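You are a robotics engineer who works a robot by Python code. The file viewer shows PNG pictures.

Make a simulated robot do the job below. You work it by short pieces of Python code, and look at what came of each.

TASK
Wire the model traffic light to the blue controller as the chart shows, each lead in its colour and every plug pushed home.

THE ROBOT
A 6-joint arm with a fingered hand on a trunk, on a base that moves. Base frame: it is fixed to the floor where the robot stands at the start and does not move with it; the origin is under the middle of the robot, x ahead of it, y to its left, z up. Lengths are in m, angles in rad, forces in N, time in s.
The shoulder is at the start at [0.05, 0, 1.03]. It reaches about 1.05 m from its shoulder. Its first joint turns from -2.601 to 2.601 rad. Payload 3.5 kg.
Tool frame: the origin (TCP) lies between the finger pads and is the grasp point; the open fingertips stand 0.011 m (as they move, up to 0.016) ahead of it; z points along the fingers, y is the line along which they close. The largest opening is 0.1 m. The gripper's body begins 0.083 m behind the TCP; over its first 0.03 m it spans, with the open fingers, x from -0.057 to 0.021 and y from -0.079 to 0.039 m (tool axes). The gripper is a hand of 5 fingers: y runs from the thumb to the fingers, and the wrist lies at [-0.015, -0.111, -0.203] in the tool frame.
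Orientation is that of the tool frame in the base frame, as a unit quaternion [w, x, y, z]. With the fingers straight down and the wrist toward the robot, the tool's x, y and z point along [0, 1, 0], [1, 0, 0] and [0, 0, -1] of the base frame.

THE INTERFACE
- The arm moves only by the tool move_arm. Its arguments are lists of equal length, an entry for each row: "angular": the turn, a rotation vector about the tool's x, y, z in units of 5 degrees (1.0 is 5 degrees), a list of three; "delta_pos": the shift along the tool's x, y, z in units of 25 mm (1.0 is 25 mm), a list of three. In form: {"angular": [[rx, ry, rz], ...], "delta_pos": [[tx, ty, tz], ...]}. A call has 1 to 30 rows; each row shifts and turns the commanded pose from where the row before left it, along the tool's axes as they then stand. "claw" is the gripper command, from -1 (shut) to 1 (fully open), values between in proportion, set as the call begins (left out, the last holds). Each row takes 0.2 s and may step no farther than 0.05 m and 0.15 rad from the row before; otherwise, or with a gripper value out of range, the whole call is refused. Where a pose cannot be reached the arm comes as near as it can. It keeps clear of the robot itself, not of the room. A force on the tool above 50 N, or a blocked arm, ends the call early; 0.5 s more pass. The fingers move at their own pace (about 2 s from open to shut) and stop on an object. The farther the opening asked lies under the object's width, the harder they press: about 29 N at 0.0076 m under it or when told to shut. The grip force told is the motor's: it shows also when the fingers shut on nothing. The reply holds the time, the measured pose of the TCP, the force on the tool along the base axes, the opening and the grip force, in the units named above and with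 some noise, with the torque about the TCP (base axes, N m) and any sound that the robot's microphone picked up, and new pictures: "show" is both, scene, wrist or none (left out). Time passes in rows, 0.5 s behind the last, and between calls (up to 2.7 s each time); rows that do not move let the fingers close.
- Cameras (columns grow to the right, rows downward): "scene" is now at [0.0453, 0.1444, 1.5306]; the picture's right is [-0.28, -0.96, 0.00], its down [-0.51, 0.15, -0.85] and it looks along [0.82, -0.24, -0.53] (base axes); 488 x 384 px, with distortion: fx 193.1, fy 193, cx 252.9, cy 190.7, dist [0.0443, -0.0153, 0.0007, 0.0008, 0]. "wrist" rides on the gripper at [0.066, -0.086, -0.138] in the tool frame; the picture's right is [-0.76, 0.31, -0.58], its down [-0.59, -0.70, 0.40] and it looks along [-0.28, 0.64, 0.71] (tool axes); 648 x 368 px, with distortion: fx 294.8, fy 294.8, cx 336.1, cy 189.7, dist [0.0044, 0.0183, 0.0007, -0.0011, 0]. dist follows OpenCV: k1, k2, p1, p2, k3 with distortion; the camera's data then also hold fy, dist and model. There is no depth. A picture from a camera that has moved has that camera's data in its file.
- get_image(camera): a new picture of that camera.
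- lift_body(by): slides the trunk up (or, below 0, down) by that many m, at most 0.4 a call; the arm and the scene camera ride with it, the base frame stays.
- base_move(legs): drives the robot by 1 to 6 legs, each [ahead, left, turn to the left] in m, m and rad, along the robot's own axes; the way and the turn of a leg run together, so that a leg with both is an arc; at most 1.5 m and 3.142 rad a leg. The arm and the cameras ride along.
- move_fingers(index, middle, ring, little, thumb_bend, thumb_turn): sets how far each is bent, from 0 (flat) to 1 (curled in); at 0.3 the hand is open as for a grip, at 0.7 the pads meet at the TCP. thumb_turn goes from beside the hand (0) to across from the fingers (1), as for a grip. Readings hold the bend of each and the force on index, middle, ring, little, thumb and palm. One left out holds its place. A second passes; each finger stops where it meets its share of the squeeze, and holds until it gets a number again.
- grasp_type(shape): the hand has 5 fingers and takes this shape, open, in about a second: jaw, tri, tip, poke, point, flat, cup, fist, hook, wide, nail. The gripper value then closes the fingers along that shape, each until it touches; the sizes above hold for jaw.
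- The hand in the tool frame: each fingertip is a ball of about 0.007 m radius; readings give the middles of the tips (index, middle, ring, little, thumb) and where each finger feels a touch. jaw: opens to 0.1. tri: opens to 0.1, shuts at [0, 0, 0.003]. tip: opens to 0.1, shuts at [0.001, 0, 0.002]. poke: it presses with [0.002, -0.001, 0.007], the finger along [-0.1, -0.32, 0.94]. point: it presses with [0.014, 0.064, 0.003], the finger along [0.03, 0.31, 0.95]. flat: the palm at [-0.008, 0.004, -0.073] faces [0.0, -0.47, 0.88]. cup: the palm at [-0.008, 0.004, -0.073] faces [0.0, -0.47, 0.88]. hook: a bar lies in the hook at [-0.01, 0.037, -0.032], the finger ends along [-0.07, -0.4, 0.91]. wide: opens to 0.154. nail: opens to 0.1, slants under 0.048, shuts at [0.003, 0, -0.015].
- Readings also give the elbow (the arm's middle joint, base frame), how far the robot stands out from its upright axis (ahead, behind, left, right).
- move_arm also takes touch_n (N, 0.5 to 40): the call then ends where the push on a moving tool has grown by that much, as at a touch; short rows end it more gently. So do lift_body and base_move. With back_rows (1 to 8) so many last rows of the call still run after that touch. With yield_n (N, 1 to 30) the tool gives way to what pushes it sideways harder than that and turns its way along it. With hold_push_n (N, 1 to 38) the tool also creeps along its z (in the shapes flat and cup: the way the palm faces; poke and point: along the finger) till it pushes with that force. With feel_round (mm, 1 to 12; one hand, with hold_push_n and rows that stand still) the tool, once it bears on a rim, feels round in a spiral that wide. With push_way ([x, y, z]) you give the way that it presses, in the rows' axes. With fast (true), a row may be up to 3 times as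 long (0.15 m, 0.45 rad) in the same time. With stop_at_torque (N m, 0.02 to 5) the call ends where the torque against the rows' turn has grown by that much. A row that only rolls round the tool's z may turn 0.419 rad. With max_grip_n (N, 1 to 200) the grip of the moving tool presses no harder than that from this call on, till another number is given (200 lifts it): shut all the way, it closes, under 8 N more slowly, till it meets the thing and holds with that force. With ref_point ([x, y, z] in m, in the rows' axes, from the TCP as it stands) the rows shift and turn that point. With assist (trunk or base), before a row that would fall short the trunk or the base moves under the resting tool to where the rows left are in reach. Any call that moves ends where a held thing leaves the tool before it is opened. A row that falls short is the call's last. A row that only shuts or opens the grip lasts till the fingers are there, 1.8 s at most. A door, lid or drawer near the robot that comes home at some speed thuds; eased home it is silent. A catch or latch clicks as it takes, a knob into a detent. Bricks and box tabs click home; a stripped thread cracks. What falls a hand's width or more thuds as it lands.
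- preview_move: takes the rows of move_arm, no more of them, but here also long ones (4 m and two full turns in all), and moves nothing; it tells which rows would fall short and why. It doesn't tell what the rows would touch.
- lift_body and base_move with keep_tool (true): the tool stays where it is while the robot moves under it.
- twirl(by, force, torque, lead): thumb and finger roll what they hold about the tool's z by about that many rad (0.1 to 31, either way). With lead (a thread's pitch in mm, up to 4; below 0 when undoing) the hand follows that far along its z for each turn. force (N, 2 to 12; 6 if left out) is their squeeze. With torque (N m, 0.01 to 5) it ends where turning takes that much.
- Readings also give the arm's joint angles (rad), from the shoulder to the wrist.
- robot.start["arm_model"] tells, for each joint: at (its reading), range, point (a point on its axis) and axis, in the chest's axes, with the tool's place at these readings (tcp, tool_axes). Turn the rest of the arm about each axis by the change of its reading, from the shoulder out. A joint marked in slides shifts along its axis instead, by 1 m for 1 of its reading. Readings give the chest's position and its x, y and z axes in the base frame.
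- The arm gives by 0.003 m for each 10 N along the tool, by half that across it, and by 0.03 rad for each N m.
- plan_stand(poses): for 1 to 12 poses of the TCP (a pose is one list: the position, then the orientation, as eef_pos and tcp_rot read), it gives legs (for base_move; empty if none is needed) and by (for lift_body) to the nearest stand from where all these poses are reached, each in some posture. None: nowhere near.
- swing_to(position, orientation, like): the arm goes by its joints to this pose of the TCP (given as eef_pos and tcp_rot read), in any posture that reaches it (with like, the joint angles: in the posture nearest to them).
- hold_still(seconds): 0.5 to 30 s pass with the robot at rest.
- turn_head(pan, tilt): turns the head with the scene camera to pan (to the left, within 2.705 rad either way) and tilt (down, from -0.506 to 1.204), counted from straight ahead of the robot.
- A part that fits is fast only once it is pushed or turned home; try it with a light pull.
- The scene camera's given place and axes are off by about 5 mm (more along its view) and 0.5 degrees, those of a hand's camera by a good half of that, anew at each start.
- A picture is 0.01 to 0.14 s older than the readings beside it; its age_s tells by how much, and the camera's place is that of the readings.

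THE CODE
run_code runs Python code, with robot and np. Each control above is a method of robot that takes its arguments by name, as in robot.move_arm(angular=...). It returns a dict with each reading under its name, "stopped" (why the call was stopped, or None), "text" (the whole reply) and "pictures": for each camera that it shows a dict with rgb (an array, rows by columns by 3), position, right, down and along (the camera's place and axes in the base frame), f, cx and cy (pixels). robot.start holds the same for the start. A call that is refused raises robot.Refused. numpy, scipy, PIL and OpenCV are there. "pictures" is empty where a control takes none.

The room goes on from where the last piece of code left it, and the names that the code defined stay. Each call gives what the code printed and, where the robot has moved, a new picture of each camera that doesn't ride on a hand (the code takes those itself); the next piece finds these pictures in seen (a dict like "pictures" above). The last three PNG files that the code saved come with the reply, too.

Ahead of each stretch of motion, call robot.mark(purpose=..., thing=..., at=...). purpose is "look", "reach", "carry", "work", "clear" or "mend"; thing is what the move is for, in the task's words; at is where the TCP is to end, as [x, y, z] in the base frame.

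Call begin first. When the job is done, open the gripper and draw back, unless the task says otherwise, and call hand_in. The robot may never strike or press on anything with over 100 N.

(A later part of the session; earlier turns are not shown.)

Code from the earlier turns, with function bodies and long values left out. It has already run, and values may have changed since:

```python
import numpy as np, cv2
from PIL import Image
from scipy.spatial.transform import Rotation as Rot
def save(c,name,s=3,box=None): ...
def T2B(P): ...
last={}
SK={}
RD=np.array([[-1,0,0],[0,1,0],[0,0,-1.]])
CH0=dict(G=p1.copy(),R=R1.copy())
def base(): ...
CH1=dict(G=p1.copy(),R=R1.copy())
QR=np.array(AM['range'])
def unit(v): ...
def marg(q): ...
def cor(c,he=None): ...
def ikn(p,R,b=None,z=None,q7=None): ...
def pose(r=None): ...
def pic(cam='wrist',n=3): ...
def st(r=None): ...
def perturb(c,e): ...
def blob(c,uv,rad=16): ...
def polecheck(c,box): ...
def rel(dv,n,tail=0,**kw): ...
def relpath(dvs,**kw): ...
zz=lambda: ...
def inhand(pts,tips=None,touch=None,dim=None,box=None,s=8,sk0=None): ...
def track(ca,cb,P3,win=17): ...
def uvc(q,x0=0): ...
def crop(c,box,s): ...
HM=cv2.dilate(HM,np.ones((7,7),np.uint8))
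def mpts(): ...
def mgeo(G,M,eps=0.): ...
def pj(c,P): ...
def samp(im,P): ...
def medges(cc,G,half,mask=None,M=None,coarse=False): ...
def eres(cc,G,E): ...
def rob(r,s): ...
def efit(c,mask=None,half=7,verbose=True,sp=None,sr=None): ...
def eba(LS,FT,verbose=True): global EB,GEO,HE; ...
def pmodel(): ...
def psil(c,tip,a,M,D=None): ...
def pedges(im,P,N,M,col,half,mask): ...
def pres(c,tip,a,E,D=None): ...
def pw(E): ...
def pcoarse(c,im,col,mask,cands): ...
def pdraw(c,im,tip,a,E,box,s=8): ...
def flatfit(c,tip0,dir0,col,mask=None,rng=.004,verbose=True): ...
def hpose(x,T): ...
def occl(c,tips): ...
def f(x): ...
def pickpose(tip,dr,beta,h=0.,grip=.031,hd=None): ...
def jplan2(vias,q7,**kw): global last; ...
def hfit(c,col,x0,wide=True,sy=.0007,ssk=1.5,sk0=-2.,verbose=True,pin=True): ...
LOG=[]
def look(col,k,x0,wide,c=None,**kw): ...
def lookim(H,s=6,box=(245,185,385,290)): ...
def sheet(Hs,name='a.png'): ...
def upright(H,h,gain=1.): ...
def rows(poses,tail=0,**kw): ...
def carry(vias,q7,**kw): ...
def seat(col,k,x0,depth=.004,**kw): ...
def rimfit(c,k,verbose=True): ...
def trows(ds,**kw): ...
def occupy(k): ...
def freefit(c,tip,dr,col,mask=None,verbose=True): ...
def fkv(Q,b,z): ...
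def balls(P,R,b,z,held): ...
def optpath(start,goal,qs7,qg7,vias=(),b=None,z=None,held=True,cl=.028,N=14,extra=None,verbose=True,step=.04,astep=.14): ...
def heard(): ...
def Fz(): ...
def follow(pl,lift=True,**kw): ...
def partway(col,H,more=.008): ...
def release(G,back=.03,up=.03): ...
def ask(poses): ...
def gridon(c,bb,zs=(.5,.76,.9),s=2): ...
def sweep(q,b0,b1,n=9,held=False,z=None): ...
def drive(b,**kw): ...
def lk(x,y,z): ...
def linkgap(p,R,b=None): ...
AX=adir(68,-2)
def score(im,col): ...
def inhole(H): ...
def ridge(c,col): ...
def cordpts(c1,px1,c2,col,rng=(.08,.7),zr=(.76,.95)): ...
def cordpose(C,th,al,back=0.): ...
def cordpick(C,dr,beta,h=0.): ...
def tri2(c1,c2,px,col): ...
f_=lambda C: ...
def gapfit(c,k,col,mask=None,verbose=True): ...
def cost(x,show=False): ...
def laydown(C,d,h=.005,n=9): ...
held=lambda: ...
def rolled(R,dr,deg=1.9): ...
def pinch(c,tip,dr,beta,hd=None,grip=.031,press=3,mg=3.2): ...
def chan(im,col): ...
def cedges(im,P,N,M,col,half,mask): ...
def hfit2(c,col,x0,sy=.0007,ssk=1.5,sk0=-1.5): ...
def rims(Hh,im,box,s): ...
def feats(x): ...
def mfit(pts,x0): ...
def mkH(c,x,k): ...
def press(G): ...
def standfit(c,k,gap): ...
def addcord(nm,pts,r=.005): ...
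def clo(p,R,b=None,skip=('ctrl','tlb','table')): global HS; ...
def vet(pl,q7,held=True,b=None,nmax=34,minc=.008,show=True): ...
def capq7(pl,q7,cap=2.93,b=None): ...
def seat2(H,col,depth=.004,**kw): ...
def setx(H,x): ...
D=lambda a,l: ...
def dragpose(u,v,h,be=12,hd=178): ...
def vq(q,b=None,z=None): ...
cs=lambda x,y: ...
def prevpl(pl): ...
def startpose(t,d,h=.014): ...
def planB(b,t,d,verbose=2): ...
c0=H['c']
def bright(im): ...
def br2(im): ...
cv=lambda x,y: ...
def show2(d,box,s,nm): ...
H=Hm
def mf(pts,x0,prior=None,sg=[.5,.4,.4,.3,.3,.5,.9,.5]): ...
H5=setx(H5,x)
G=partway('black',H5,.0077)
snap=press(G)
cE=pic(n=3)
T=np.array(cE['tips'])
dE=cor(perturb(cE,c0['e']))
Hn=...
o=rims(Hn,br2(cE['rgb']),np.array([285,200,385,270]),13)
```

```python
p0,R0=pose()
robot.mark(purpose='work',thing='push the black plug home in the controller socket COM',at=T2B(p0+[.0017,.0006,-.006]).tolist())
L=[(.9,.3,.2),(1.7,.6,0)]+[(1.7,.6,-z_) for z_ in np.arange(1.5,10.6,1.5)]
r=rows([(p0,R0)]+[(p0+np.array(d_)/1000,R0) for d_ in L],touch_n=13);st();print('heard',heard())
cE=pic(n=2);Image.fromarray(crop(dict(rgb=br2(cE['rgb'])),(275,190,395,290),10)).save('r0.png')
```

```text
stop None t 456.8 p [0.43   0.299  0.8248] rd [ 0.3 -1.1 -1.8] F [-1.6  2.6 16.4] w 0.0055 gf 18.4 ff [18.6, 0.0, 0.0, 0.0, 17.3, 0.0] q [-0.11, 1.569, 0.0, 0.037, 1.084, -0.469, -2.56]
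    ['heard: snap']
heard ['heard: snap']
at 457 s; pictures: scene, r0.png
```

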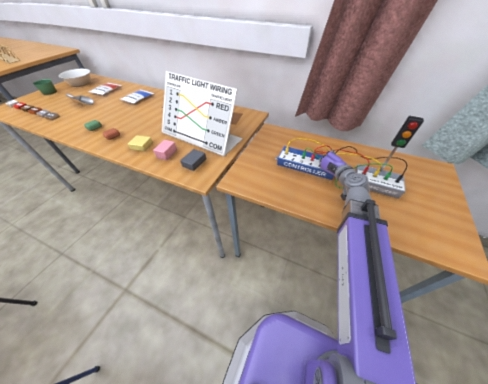

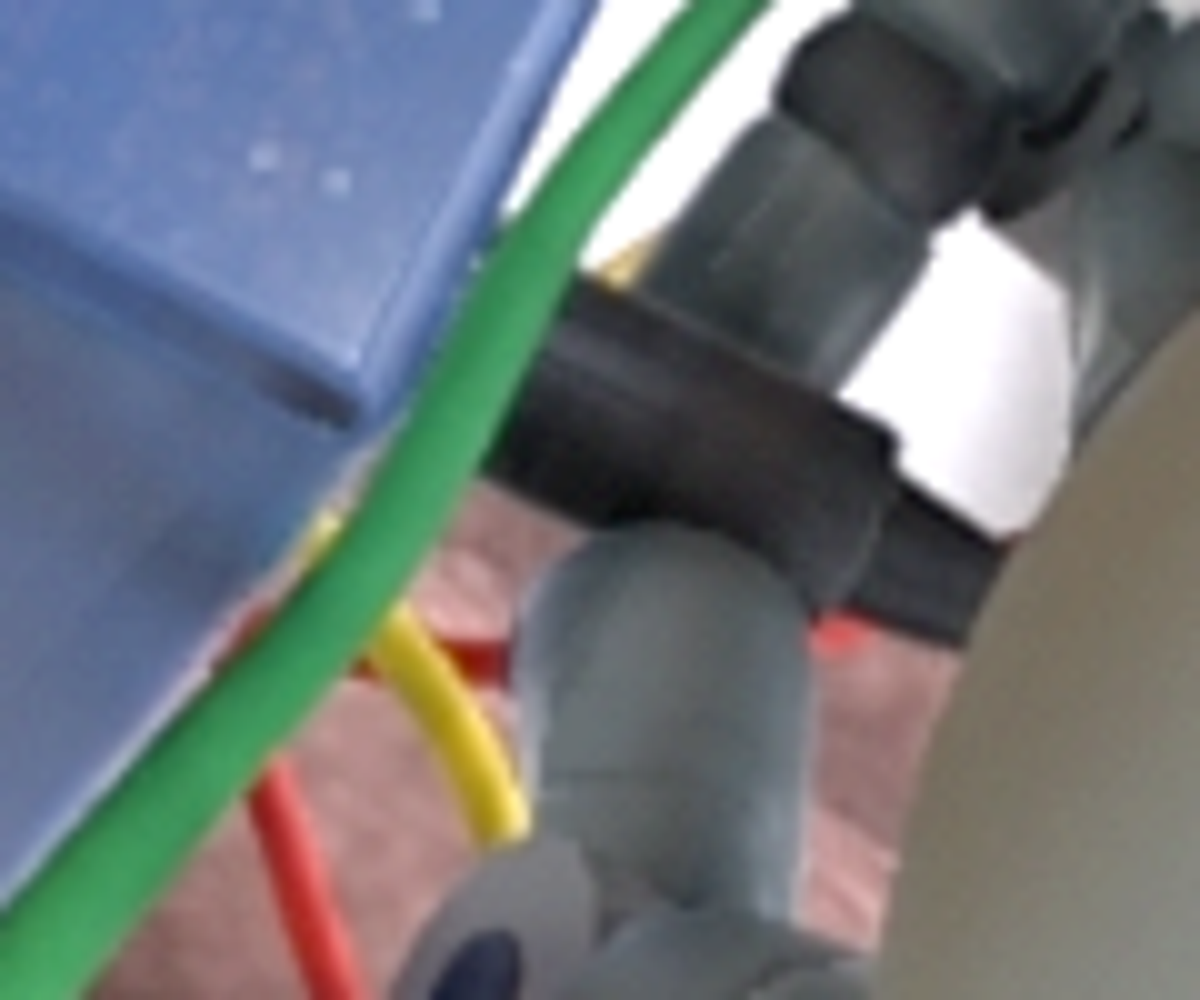

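```python
dn=pose()[1].T@np.array([0,0,-1.])
robot.mark(purpose='work',thing='check the black plug in COM with a light pull',at=T2B(pose()[0]+[0,0,.003]).tolist())
trows([-dn*.0118/4]*4+[0*dn]*2);st()
cF=pic(n=2);Image.fromarray(crop(dict(rgb=br2(cF['rgb'])),(275,190,395,290),10)).save('r0.png');save(cF,'w.png',2)
```

```text
stop None t 458.1 p [0.4303 0.3004 0.8287] rd [ 1.8 -1.6  0.3] F [-0.  -0.1 -2. ] w 0.0049 gf 18.3 ff [16.4, 0.0, 0.0, 0.1, 15.7, 0.0] q [-0.106, 1.581, 0.0, 0.037, 1.073, -0.485, -2.559]
at 458 s; pictures: scene, r0.png, w.png
```

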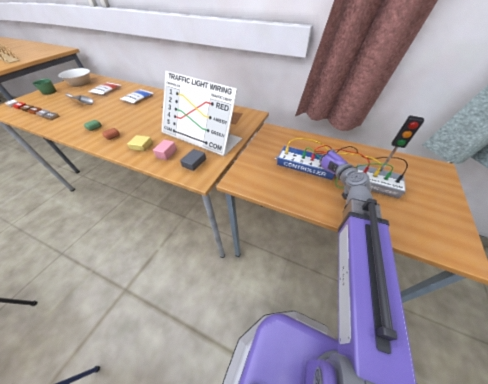

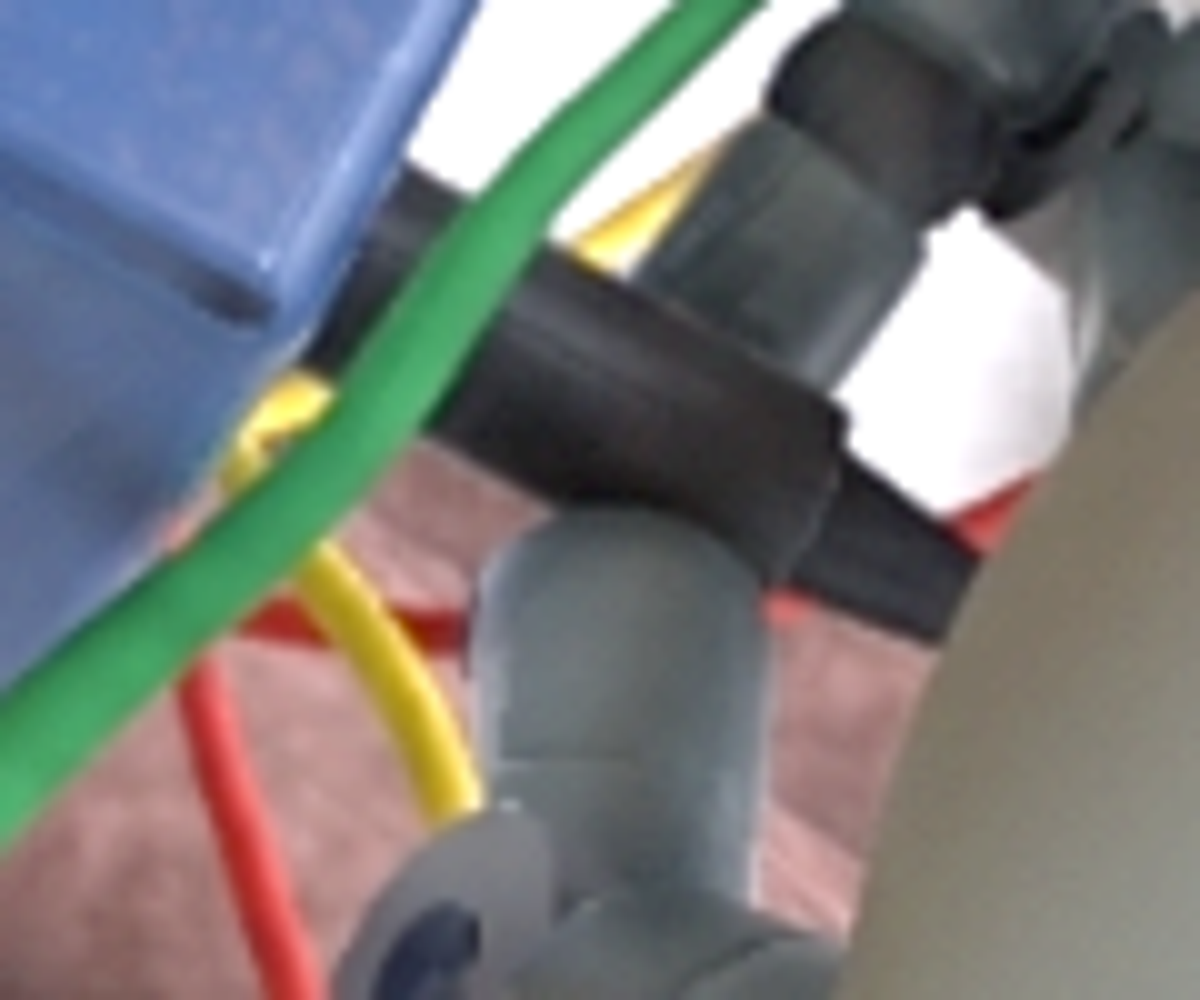

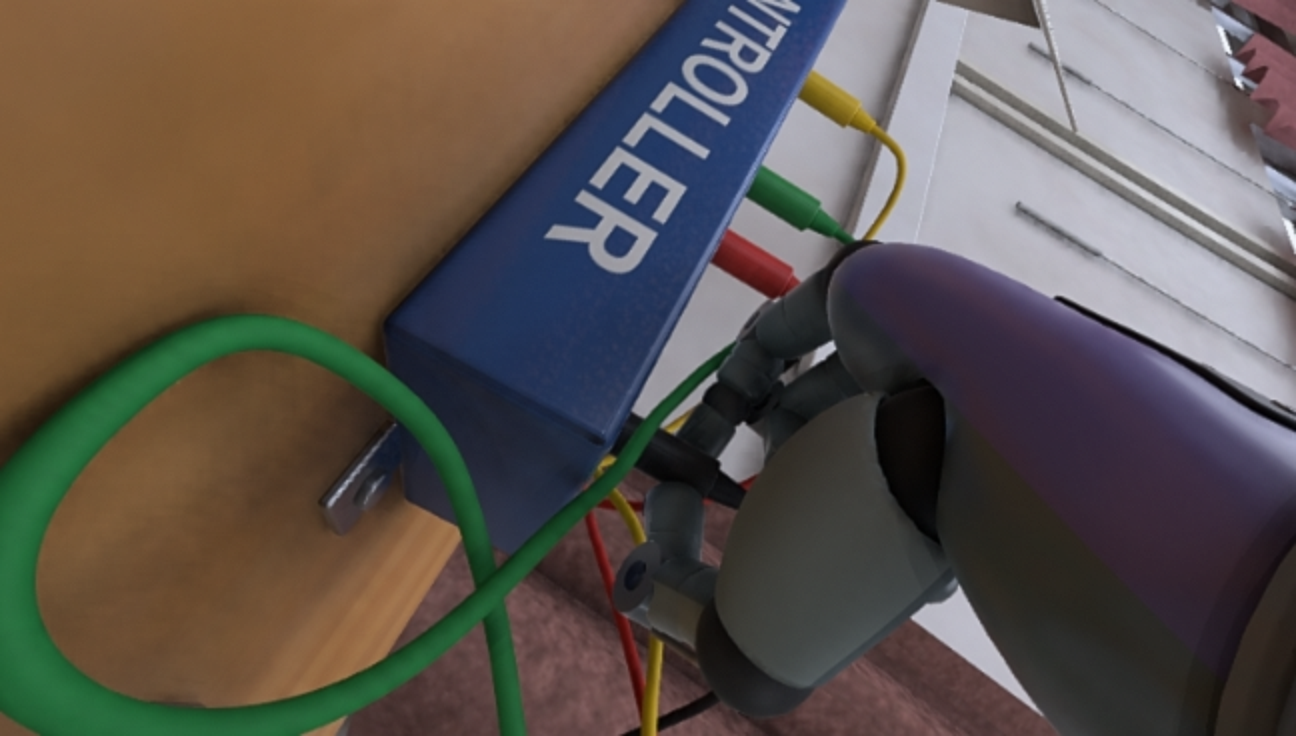

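```python
print(CH0,CH1,RD)
p0,R0=pose();print(R0.round(3))
def wd(s,pit,up=0):
    ax_=unit(np.cross(R0[:,2],[0,0,-1.]));R=Rot.from_rotvec(ax_*np.radians(pit)).as_matrix()@R0
    return p0-unit(R0[:,2]*[1,1,.55])*s+[0,0,up],R
WD=[(p0,R0),wd(0,0,-.001),wd(.002,0),wd(.010,0),wd(.022,1),wd(.036,5),wd(.05,11),wd(.062,17,.003),wd(.070,21,.008)]
for p,R in WD: q=ikn(p,R,base(),None,-2.5);print(p.round(3),q.round(2),round(marg(q),3),clo(p,R,skip=('g3_3','gloop','g3_2'))[:3])
```

```text
{'G': array([0.3702, 0.1769, 1.0069]), 'R': array([[-0.9991,  0.034 , -0.0247],
       [ 0.042 ,  0.8378, -0.5444],
       [ 0.0022, -0.5449, -0.8385]])} {'G': array([-0.2524,  0.3584,  1.0057]), 'R': array([[-0.9916, -0.1279, -0.0166],
       [-0.0964,  0.8206, -0.5633],
       [ 0.0857, -0.557 , -0.8261]])} [[-1.  0.  0.]
 [ 0.  1.  0.]
 [ 0.  0. -1.]]
[[-0.003 -0.993  0.121]
 [-0.249  0.118  0.961]
 [-0.968 -0.027 -0.248]]
[0.43  0.3   0.829] [-0.11  1.58  0.    0.04  1.07 -0.48 -2.56] 0.217 [(0.015, 'ctrl', 'idx'), (0.017, 'plug4', 'idx'), (0.017, 'r4_0', 'idx')]
[0.43  0.3   0.828] [-0.11  1.58  0.    0.04  1.07 -0.48 -2.56] 0.217 [(0.014, 'ctrl', 'idx'), (0.017, 'plug4', 'idx'), (0.018, 'r4_0', 'idx')]
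[0.43  0.298 0.829] [-0.11  1.58  0.    0.04  1.07 -0.48 -2.55] 0.208 [(0.016, 'ctrl', 'idx'), (0.017, 'plug4', 'idx'), (0.018, 'r4_0', 'idx')]
[0.429 0.291 0.83 ] [-0.11  1.58  0.    0.03  1.06 -0.48 -2.55] 0.169 [(0.017, 'ctrl', 'idx'), (0.021, 'plug4', 'idx'), (0.022, 'r4_0', 'idx')]
[0.428 0.279 0.832] [-0.12  1.59  0.    0.02  1.02 -0.49 -2.49] 0.118 [(0.019, 'ctrl', 'idx'), (0.024, 'gG_3', 'thumb'), (0.028, 'table', 'cam')]
[0.426 0.265 0.834] [-0.12  1.62  0.    0.02  0.89 -0.54 -2.32] 0.08 [(0.022, 'ctrl', 'idx'), (0.026, 'gG_3', 'thumb'), (0.039, 'plug4', 'idx')]
[0.424 0.251 0.836] [-0.13  1.67  0.    0.01  0.75 -0.64 -2.13] 0.068 [(0.025, 'ctrl', 'idx'), (0.028, 'gG_3', 'thumb'), (0.048, 'plug4', 'idx')]
[0.423 0.24  0.84 ] [-0.13  1.71  0.    0.02  0.66 -0.75 -1.97] 0.081 [(0.032, 'gG_3', 'thumb'), (0.033, 'ctrl', 'idx'), (0.055, 'r4_1', 'ring')]
[0.422 0.232 0.846] [-0.12  1.74  0.    0.02  0.61 -0.83 -1.89] 0.099 [(0.036, 'gG_3', 'thumb'), (0.042, 'ctrl', 'idx'), (0.059, 'r4_1', 'ring')]
at 458 s; pictures: none, as the robot has not moved
```

```python
WD=[(p0,R0),wd(0,0,-.001),wd(.002,0,-.0005),wd(.009,0,.001),wd(.019,1,.004),wd(.029,3,.009),wd(.037,6,.016),wd(.041,8,.022)]
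for p,R in WD: q=ikn(p,R,base(),None,-2.5);assert marg(q)>.03,(p,q)
robot.mark(purpose='clear',thing='black plug in the controller socket COM',at=T2B(WD[-1][0]).tolist())
r=rows(WD,claw=-.56);st();occupy('COM')
cG=pic(n=3);save(cG,'w.png',2);S1=pic('scene',4);save(S1,'s1.png',8,(270,110,420,210))
```

```text
stop None t 460.6 p [0.4274 0.2599 0.8592] rd [-0.6 -0.5 -1.7] F [ 0.6 -0.8 -0.2] w 0.0234 gf 0.1 ff [0.1, 0.0, 0.0, 0.0, 0.0, 0.0] q [-0.117, 1.693, 0.0, 0.012, 0.771, -0.627, -2.166]
at 461 s; pictures: scene, w.png, s1.png
```

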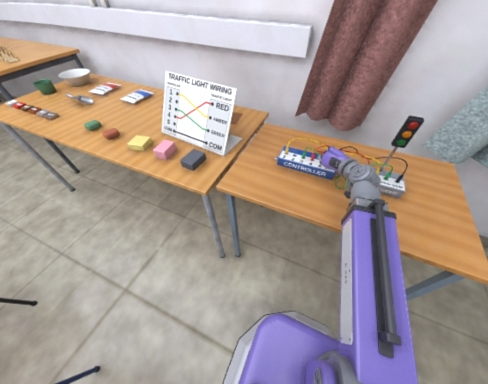

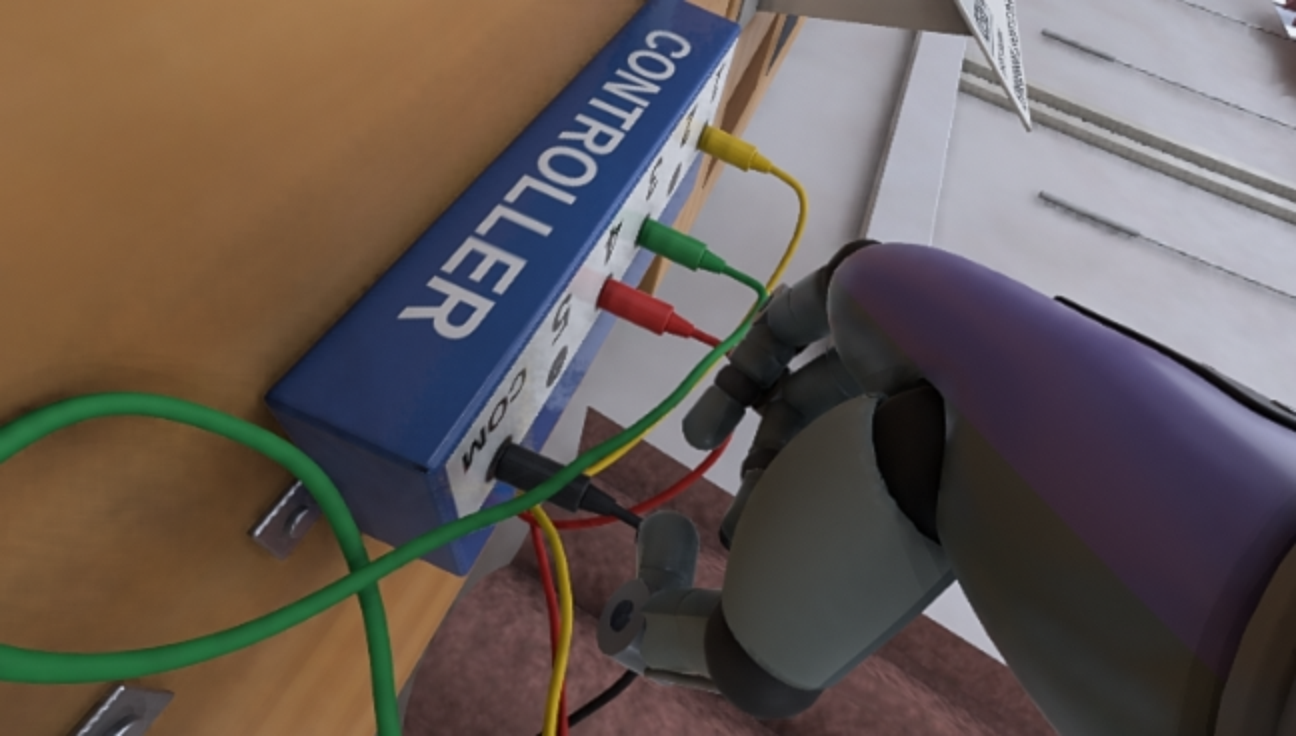

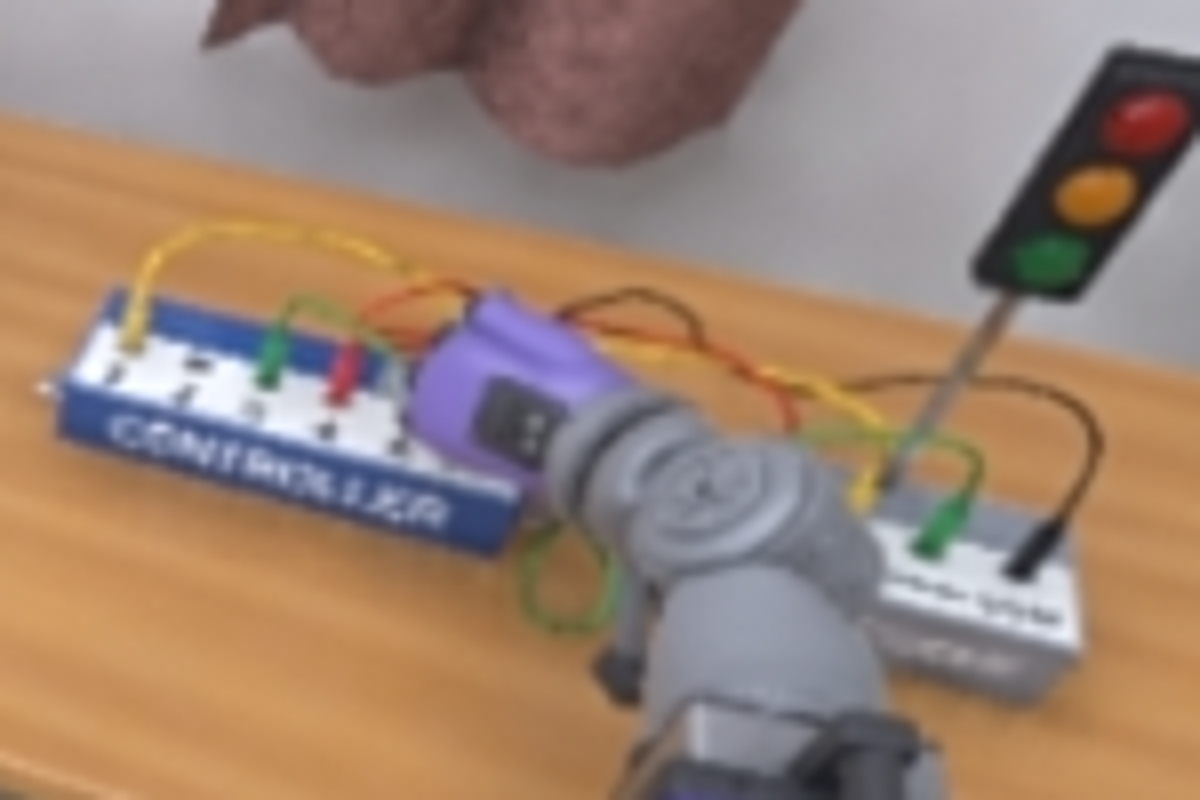

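```python
dG=efit(cG,HM.copy());ims=[]
for k_,col in(('COM','black'),('4','red'),('3','green'),('1','yellow')):
    x,im=gapfit(dG,k_,col);ims.append(im)
Image.fromarray(np.vstack([np.hstack(ims[:2]),np.hstack(ims[2:])])).save('g.png')
for z_ in(1.1,1.15,1.19):
  for b in[(0.08,-0.385,90),(0.05,-0.385,90)]:
    print(z_,b,[(ikn(C['G']+[0,0,h],C['R'],b,z_,0.).round(2).tolist()) for C,h in((CH1,0),(CH1,.12),(CH0,0),(CH0,.12))])
print(QR)
```

```text
efit n 200 inl 0.97 med 0.07 tcp shift [-1.7  0.1 -1. ] rot [-1.3  0.3  1.7]
COM xy,gap mm [-0.2 -0.  -0.5] [36 10  0]
4 xy,gap mm [ 0.2  0.1 -0.3] [44 10  6]
3 xy,gap mm [ 0.2  0.2 -0.3] [44 10  6]
1 xy,gap mm [ 0.3  0.4 -0.2] [44 10  6]
1.1 (0.08, -0.385, 90) [[-0.4, 1.74, 0.0, 0.31, 0.07, -1.67, 0.31], [-0.4, 1.88, 0.0, 0.34, 0.07, -1.81, 0.32], [0.52, 1.79, 0.0, 0.15, 0.03, -1.73, -0.48], [0.52, 1.97, 0.0, 0.18, 0.04, -1.91, -0.47]]
1.1 (0.05, -0.385, 90) [[-0.36, 1.74, 0.0, 0.3, 0.07, -1.67, 0.27], [-0.36, 1.89, 0.0, 0.33, 0.07, -1.82, 0.28], [0.57, 1.79, 0.0, 0.16, 0.04, -1.73, -0.52], [0.57, 1.96, 0.0, 0.2, 0.04, -1.9, -0.51]]
1.15 (0.08, -0.385, 90) [[-0.4, 1.68, 0.0, 0.3, 0.07, -1.6, 0.31], [-0.4, 1.83, 0.0, 0.33, 0.07, -1.75, 0.32], [0.52, 1.71, 0.0, 0.14, 0.03, -1.65, -0.48], [0.52, 1.9, 0.0, 0.17, 0.03, -1.84, -0.47]]
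1.15 (0.05, -0.385, 90) [[-0.36, 1.68, 0.0, 0.29, 0.07, -1.61, 0.27], [-0.36, 1.83, 0.0, 0.31, 0.07, -1.76, 0.28], [0.57, 1.71, 0.0, 0.15, 0.04, -1.65, -0.52], [0.57, 1.89, 0.0, 0.18, 0.04, -1.83, -0.51]]
1.19 (0.08, -0.385, 90) [[-0.4, 1.63, 0.0, 0.3, 0.07, -1.55, 0.3], [-0.4, 1.78, 0.0, 0.32, 0.07, -1.7, 0.31], [0.52, 1.65, 0.0, 0.13, 0.03, -1.59, -0.48], [0.52, 1.84, 0.0, 0.15, 0.03, -1.78, -0.47]]
1.19 (0.05, -0.385, 90) [[-0.36, 1.63, 0.0, 0.29, 0.07, -1.55, 0.27], [-0.36, 1.78, 0.0, 0.31, 0.07, -1.71, 0.28], [0.57, 1.65, 0.0, 0.15, 0.04, -1.59, -0.52], [0.57, 1.83, 0.0, 0.17, 0.04, -1.77, -0.52]]
[[-2.5656  2.5656]
 [ 0.6632  2.4085]
 [ 0.      0.    ]
 [ 0.      0.3316]
 [-2.8623  2.8623]
 [-2.0071  2.0071]
 [-3.002   3.002 ]]
at 461 s; pictures: g.png
```

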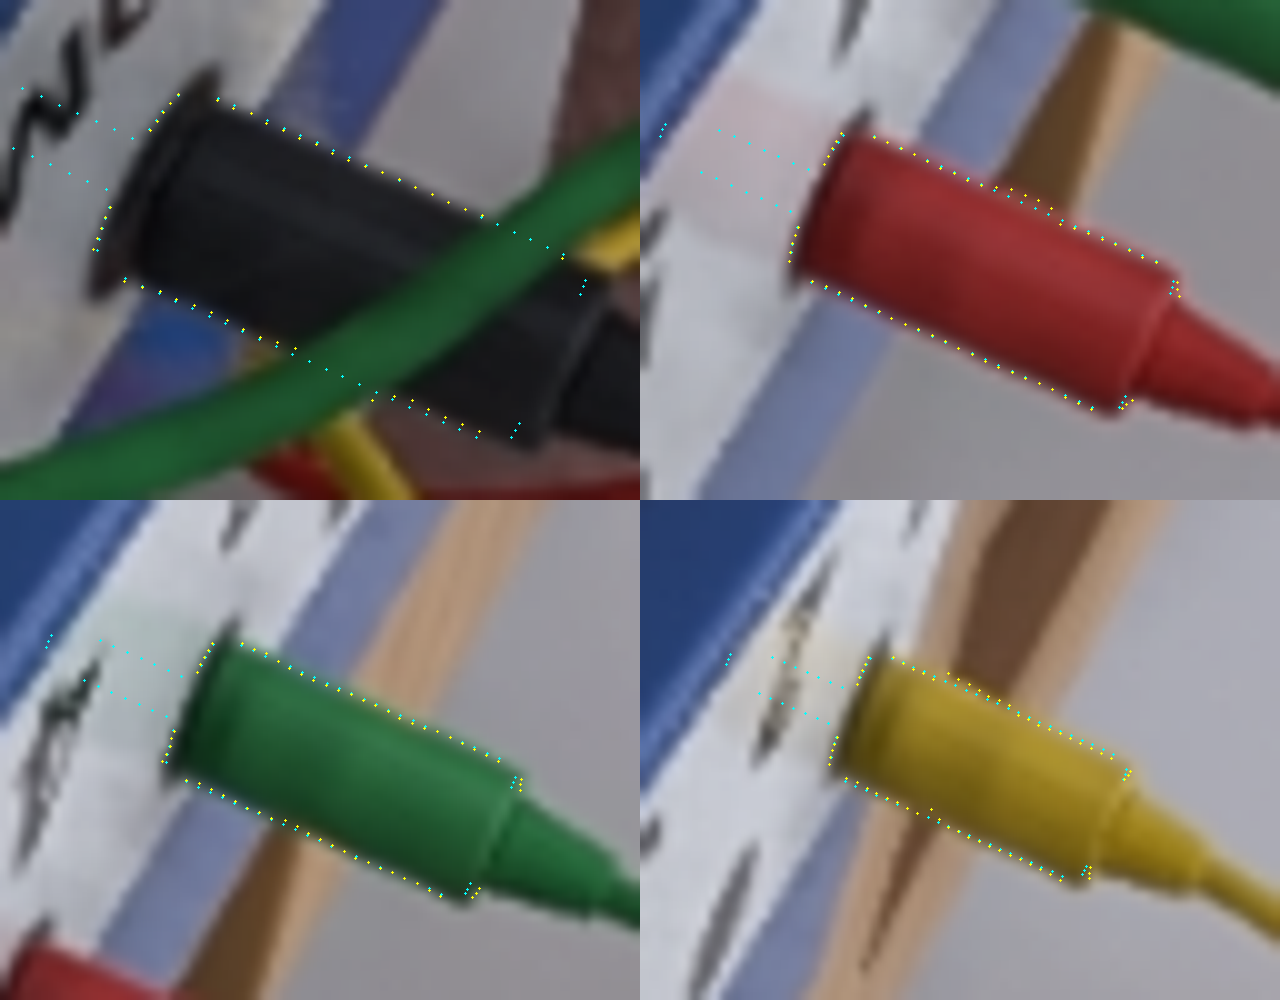

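```python
ims=[]
for k_ in('COM','4'):
    q=pj(dG,[SK[k_]+[0,0,.014]])[0].astype(int);bb=np.array([q[0]-38,q[1]-26,q[0]+38,q[1]+26]);o=crop(dict(rgb=br2(dG['rgb']) if k_=='COM' else bright(dG['rgb'])),bb,16)
    v=unit((dG['position']-SK[k_])*[1,1,0]);n_=np.cross(v,[0,0,1]);t=np.linspace(-np.pi/2,np.pi/2,13)
    for q_ in pj(dG,SK[k_]+[0,0,.0277]+.0063*(np.cos(t)[:,None]*v+np.sin(t)[:,None]*n_)): cv2.circle(o,tuple(((q_-bb[:2]+.5)*16).astype(int)),2,(255,255,0),-1)
    t=np.linspace(-np.pi,np.pi,37)
    for q_ in pj(dG,SK[k_]+.008*(np.cos(t)[:,None]*v+np.sin(t)[:,None]*n_)): cv2.circle(o,tuple(((q_-bb[:2]+.5)*16).astype(int)),2,(0,255,255),-1)
    Image.fromarray(o).save('g%s.png'%k_);print(k_,'mm per shown px',1/np.linalg.norm(np.diff(pj(dG,[SK[k_]+[0,0,.027],SK[k_]+[0,0,.028]]),axis=0))/16)
```

```text
COM mm per shown px 0.03978206339428643
4 mm per shown px 0.04938600434986476
at 461 s; pictures: gCOM.png, g4.png
```

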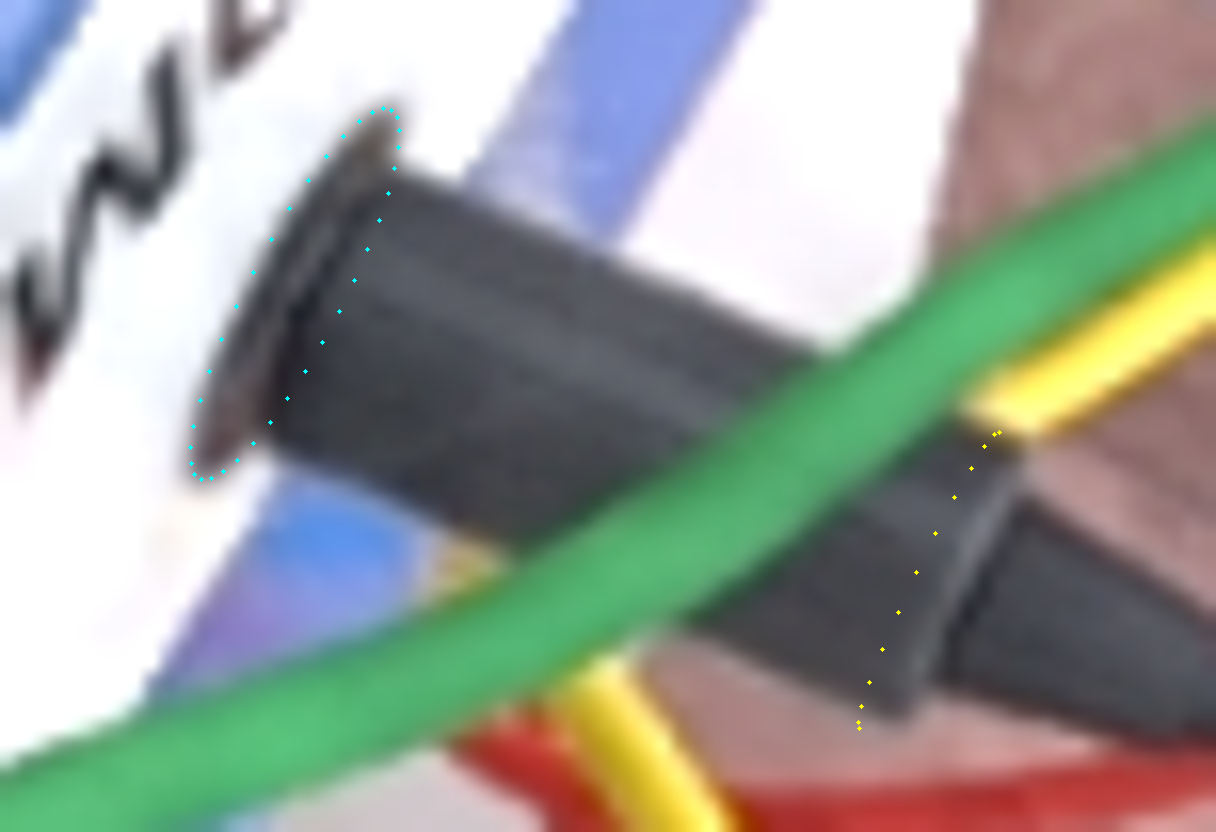

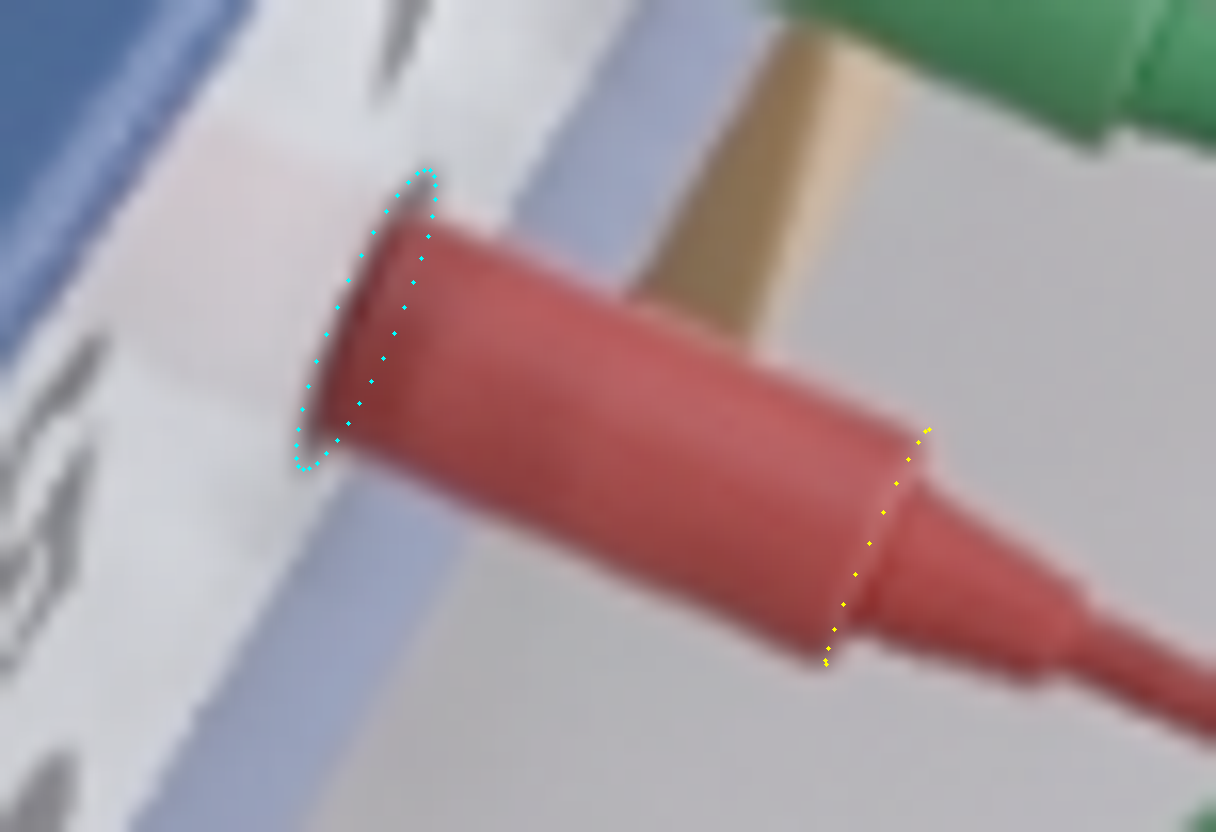

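```python
for nm,c_ in(('gE.png',cE),('gF.png',cF)):
    d_=cor(perturb(c_,c0['e']));cc=cor(c_);dz=rimfit(c_,'COM',False);dz2=dz+(d_['position'][2]-cc['position'][2]);d_=dict(d_);d_['position']=d_['position']-[0,0,dz2]
    print(nm,'dz',round(dz*1000,1),round(dz2*1000,1),(d_['position']-SK['COM']).round(4))
    bb=np.array([295,105,405,262]);o=crop(dict(rgb=bright(d_['rgb'])),bb,8)
    for k_ in('COM','4'):
        v=unit((d_['position']-SK[k_])*[1,1,0]);n_=np.cross(v,[0,0,1]);t=np.linspace(-np.pi/2,np.pi/2,13)
        for q_ in pj(d_,SK[k_]+[0,0,.0277]+.0063*(np.cos(t)[:,None]*v+np.sin(t)[:,None]*n_)): cv2.circle(o,tuple(((q_-bb[:2]+.5)*8).astype(int)),1,(255,255,0),-1)
    Image.fromarray(o).save(nm)
print(last['text'])
```

```text
gE.png dz 0.1 0.6 [ 0.068  -0.1397 -0.0091]
gF.png dz -0.4 0.1 [ 0.0699 -0.1376 -0.0047]
t: 460.6
eef_pos: [1.2215, -0.2227, 0.8575]
tcp_rot: [0.532, -0.269, 0.786, 0.166]
wrist_force: [-0.2, -1.0, -0.2]
ft_torque: [0.02, 0.01, 0.0]
gripper_width: 0.0234
gripper_force: 0.1
shape: nail
bend: [0.72, 0.91, 0.93, 0.96, 0.47, 1.0]
finger forces: [0.1, 0.0, 0.0, 0.0, 0.0, 0.0]
fingertips: [[0.0035, 0.019, -0.0135], [-0.0087, -0.0121, -0.0332], [-0.0237, -0.0158, -0.0407], [-0.0324, -0.0155, -0.0492], [0.0014, -0.019, -0.0155]]
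joint angles: [-0.117, 1.693, 0.0, 0.012, 0.771, -0.627, -2.166]
elbow: [1.0796, -0.4992, 0.943]
joints allow a turn about the tool's z of: [0.175, -2.094]
trunk travel left (down, up): [-0.388, 0.322]
robot x, y, heading: [0.7892, -0.8324, 0.757]
stands out: [0.729, 0.334, 0.31, 0.317]
chest position: [0.7903, -0.829, 0.8918]
chest axes: [[0.7269, 0.6867, -0.0006], [-0.6867, 0.7269, -0.0008], [-0.0001, 0.0011, 1.0]]
head pan, tilt: [0.401, 0.848]
at 461 s; pictures: gE.png, gF.png
```

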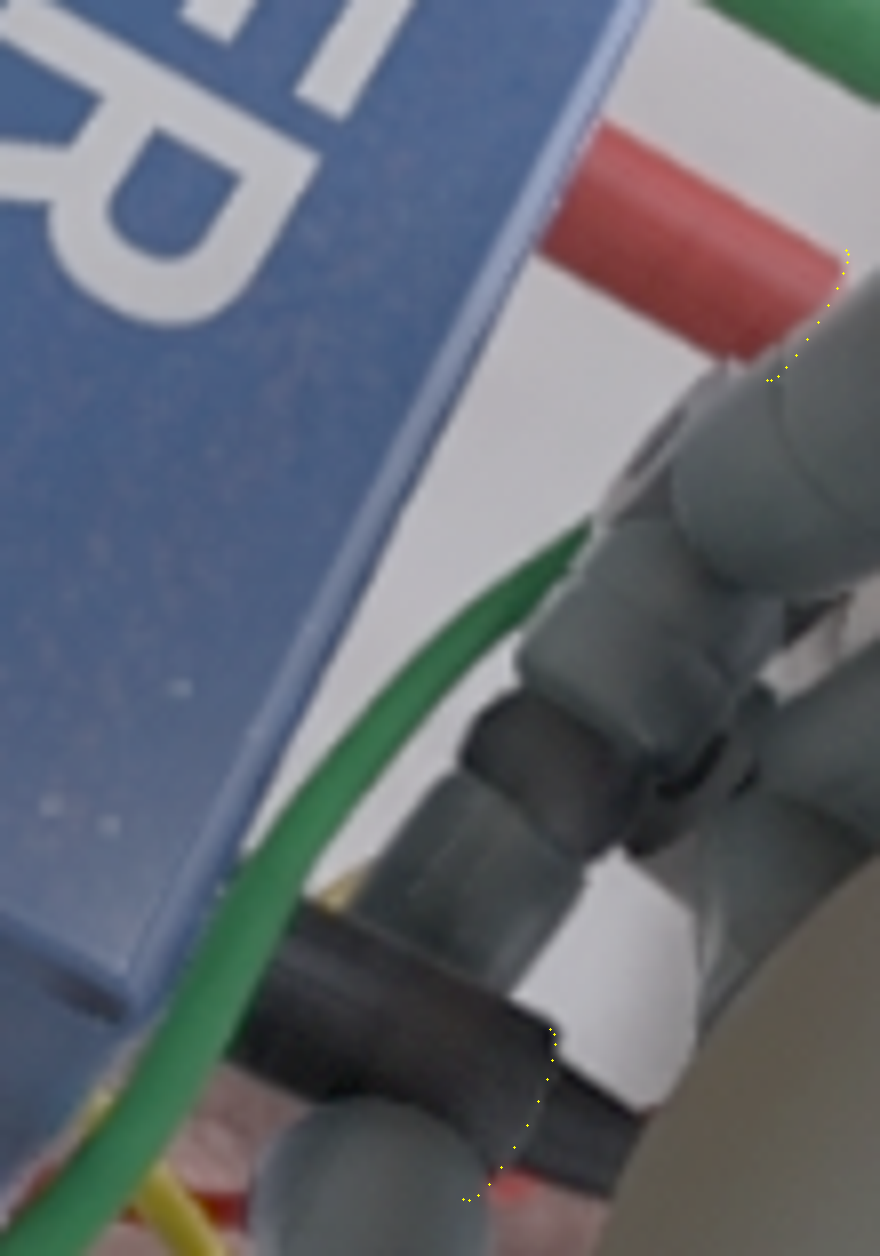

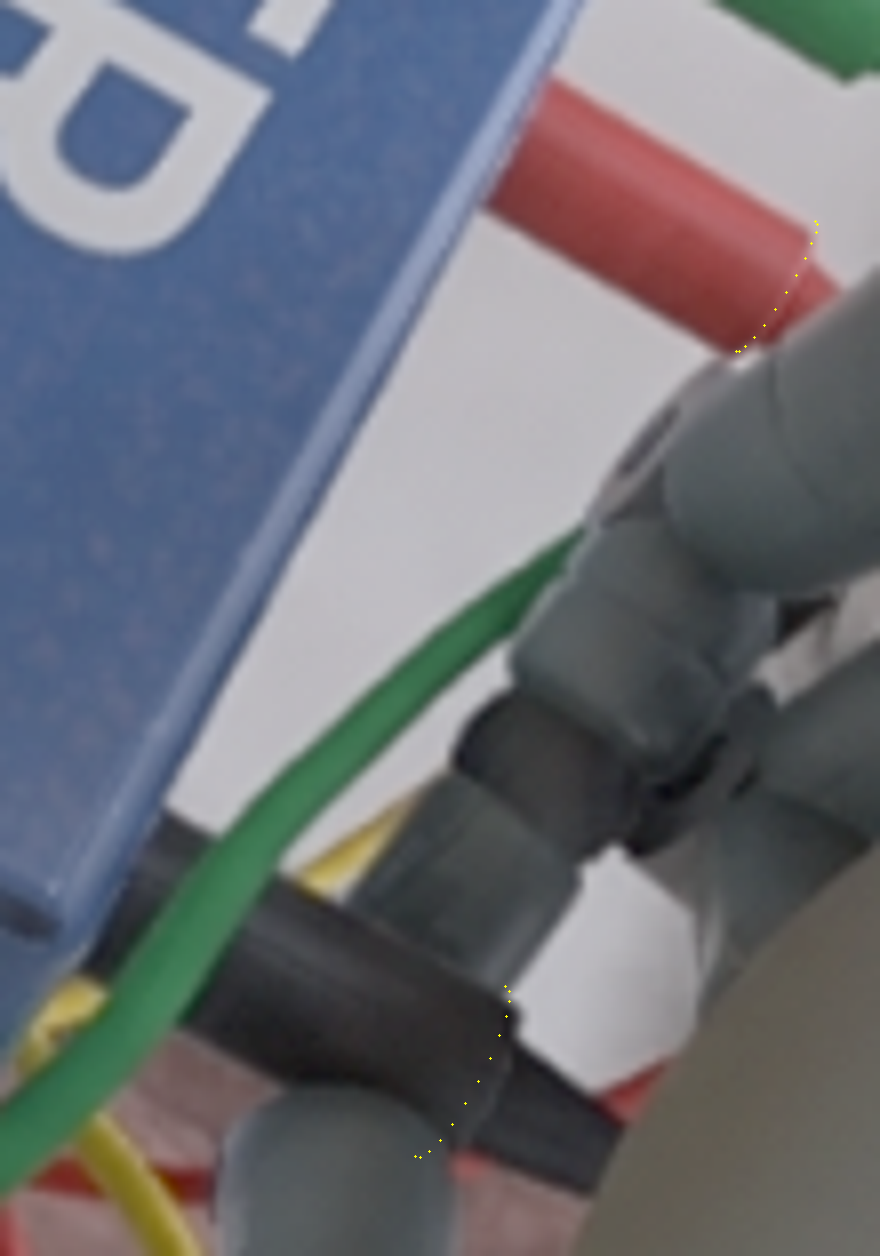

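```python
tiles=[]
for h in LOG:
    if 'gap' in h and 'c2' in h:
        row=[]
        for key in('c1','c2'):
            c_=h[key];k_=h['k'];cc=dict(cor(c_));dz=rimfit(c_,k_,False);cc['position']=cc['position']-[0,0,dz]
            bb=np.array([295,200,385,265]);o=crop(dict(rgb=bright(c_['rgb'])),bb,5)
            v=unit((cc['position']-SK[k_])*[1,1,0]);n_=np.cross(v,[0,0,1]);t=np.linspace(-np.pi/2,np.pi/2,13)
            for q_ in pj(cc,SK[k_]+[0,0,.0277]+.0063*(np.cos(t)[:,None]*v+np.sin(t)[:,None]*n_)): cv2.circle(o,tuple(((q_-bb[:2]+.5)*5).astype(int)),1,(0,255,255),-1)
            cv2.putText(o,k_+' '+key,(5,20),0,.6,(255,255,255),2);row.append(o);print(k_,key,'dz',round(dz*1000,1),'hand z',round((c_['pose'][0][2]-dz)*1000,1))
        tiles.append(np.hstack(row))
print(len(tiles));Image.fromarray(np.vstack(tiles[:3])).save('t0.png');Image.fromarray(np.vstack(tiles[3:])).save('t1.png')
```

```text
RED c1 dz 1.7 hand z 823.2
RED c2 dz 1.2 hand z 823.9
AMB c1 dz 0.4 hand z 823.5
AMB c2 dz 2.2 hand z 826.0
1 c1 dz 0.8 hand z 824.8
1 c2 dz 0.7 hand z 827.3
GRN c1 dz 0.9 hand z 824.0
GRN c2 dz 0.2 hand z 827.5
3 c1 dz -1.2 hand z 825.3
3 c2 dz 1.1 hand z 827.1
COMt c1 dz 0.5 hand z 824.0
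COMt c2 dz 2.5 hand z 826.3
6
at 461 s; pictures: t0.png, t1.png
```

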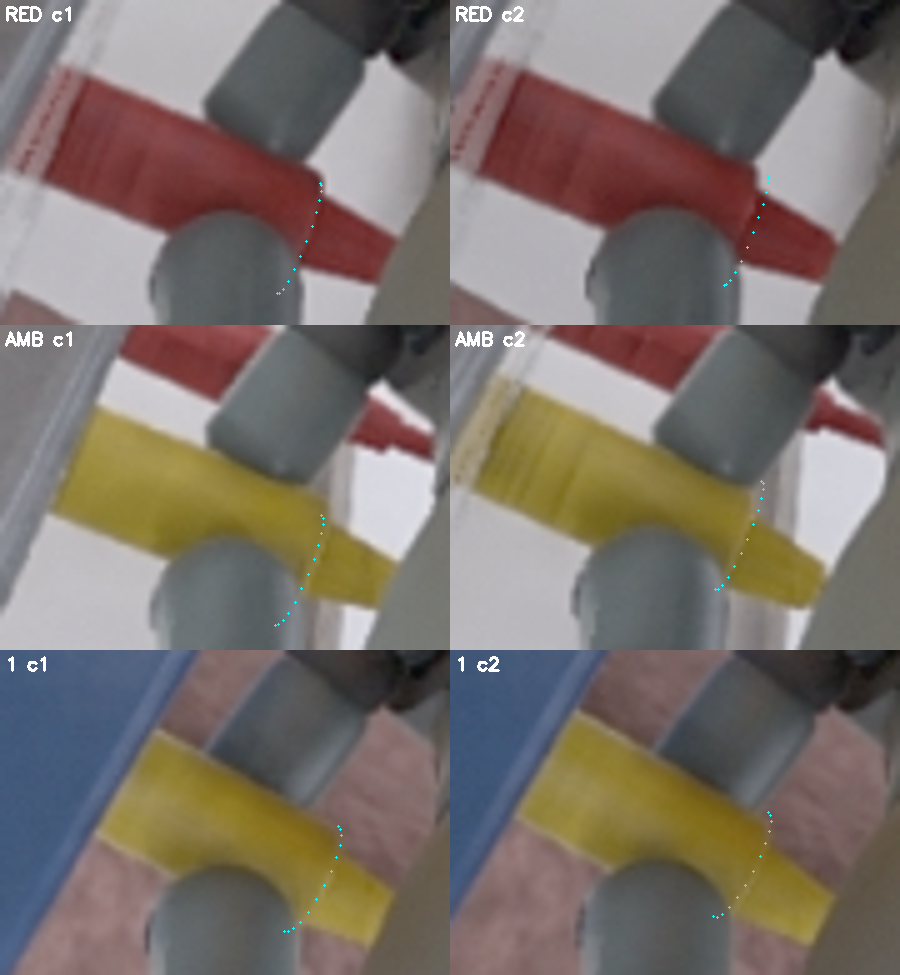

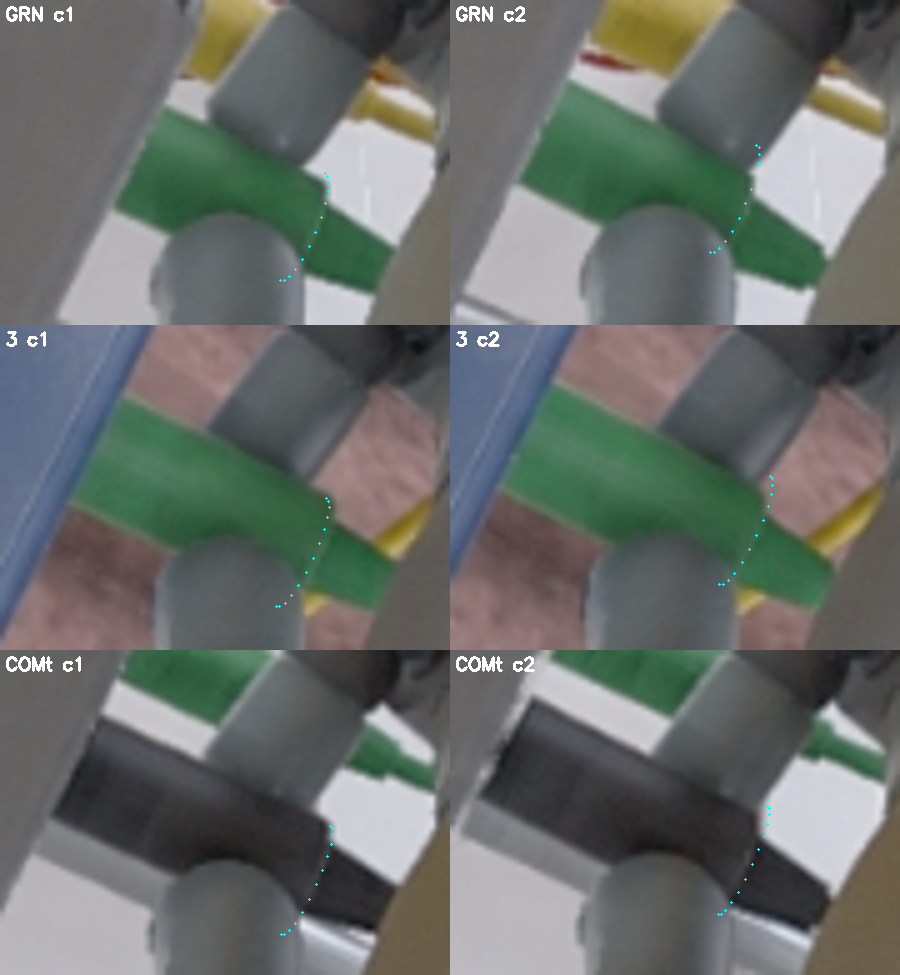

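```python
p0,R0=dG['pose'];Mt=np.array([.003,-.0005,-.0148]);pt=SK['COM']+[0,0,.0232]-R0@Mt;dl=pt-p0;print((dl*1000).round(1),(R0@AX).round(3))
L=[p0+dl*np.array([a_,a_,b_]) for a_,b_ in((.2,.02),(.55,.15),(.85,.45),(1,.8),(1,1))]
for p in L: q=ikn(p,R0,base(),None,-2.2);assert marg(q)>.03
print(clo(pt,R0,skip=('g3_3','gloop','g3_2','plugCOM'))[:4])
robot.mark(purpose='mend',thing='re-press the black plug in the controller socket COM',at=T2B(pt).tolist())
r=rows([(p0,R0)]+[(p,R0) for p in L],tail=1);st()
cH=pic(n=3);dH=efit(cH,HM.copy());print(standfit(cH,'COM',0)*1000,(dH['pose'][0]+dH['pose'][1]@Mt-SK['COM'])*1000)
d_=cor(perturb(cH,dG['e']));print((d_['pose'][0]+d_['pose'][1]@Mt-SK['COM'])*1000)
G=hfit(cH,'black',[.036,0,0,69,0],True,pin=False,ssk=3,sy=.002)
Image.fromarray(rims(G,br2(cH['rgb']),np.array([265,185,385,285]),10)).save('r0.png');show2(d_,(230,20,430,270),4,'r1.png')
```

```text
[  2.9  35.6 -32.7] [ 0.058 -0.015 -0.998]
[(0.014, 'ctrl', 'idx'), (0.017, 'plug4', 'idx'), (0.018, 'r4_0', 'idx'), (0.023, 'gG_3', 'thumb')]
stop None t 461.9 p [0.4284 0.2953 0.8257] rd [ 1.4 -0.4 -0.9] F [-1.2  0.5  0.6] w 0.0234 gf 0.1 ff [0.1, 0.0, 0.0, 0.0, 0.1, 0.0] q [-0.105, 1.621, 0.0, 0.045, 0.859, -0.585, -2.271]
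efit n 152 inl 0.89 med 0.14 tcp shift [-0.4  1.   0.3] rot [-1.1 -0.6 -2.1]
[-0.6523  0.2472 23.7554] [-0.6779  0.7044 23.6924]
[-1.8983 -0.2159 22.407 ]
hfit tip [36.1  0.  -0.3] grip,out,side [36.6  0.3 -0.3] al,sk [67.7  0.6] n [37 10  6  0  0] res [0.09, -0.02, -0.16, None, None] inl 0.94
at 462 s; pictures: scene, r0.png, r1.png
```

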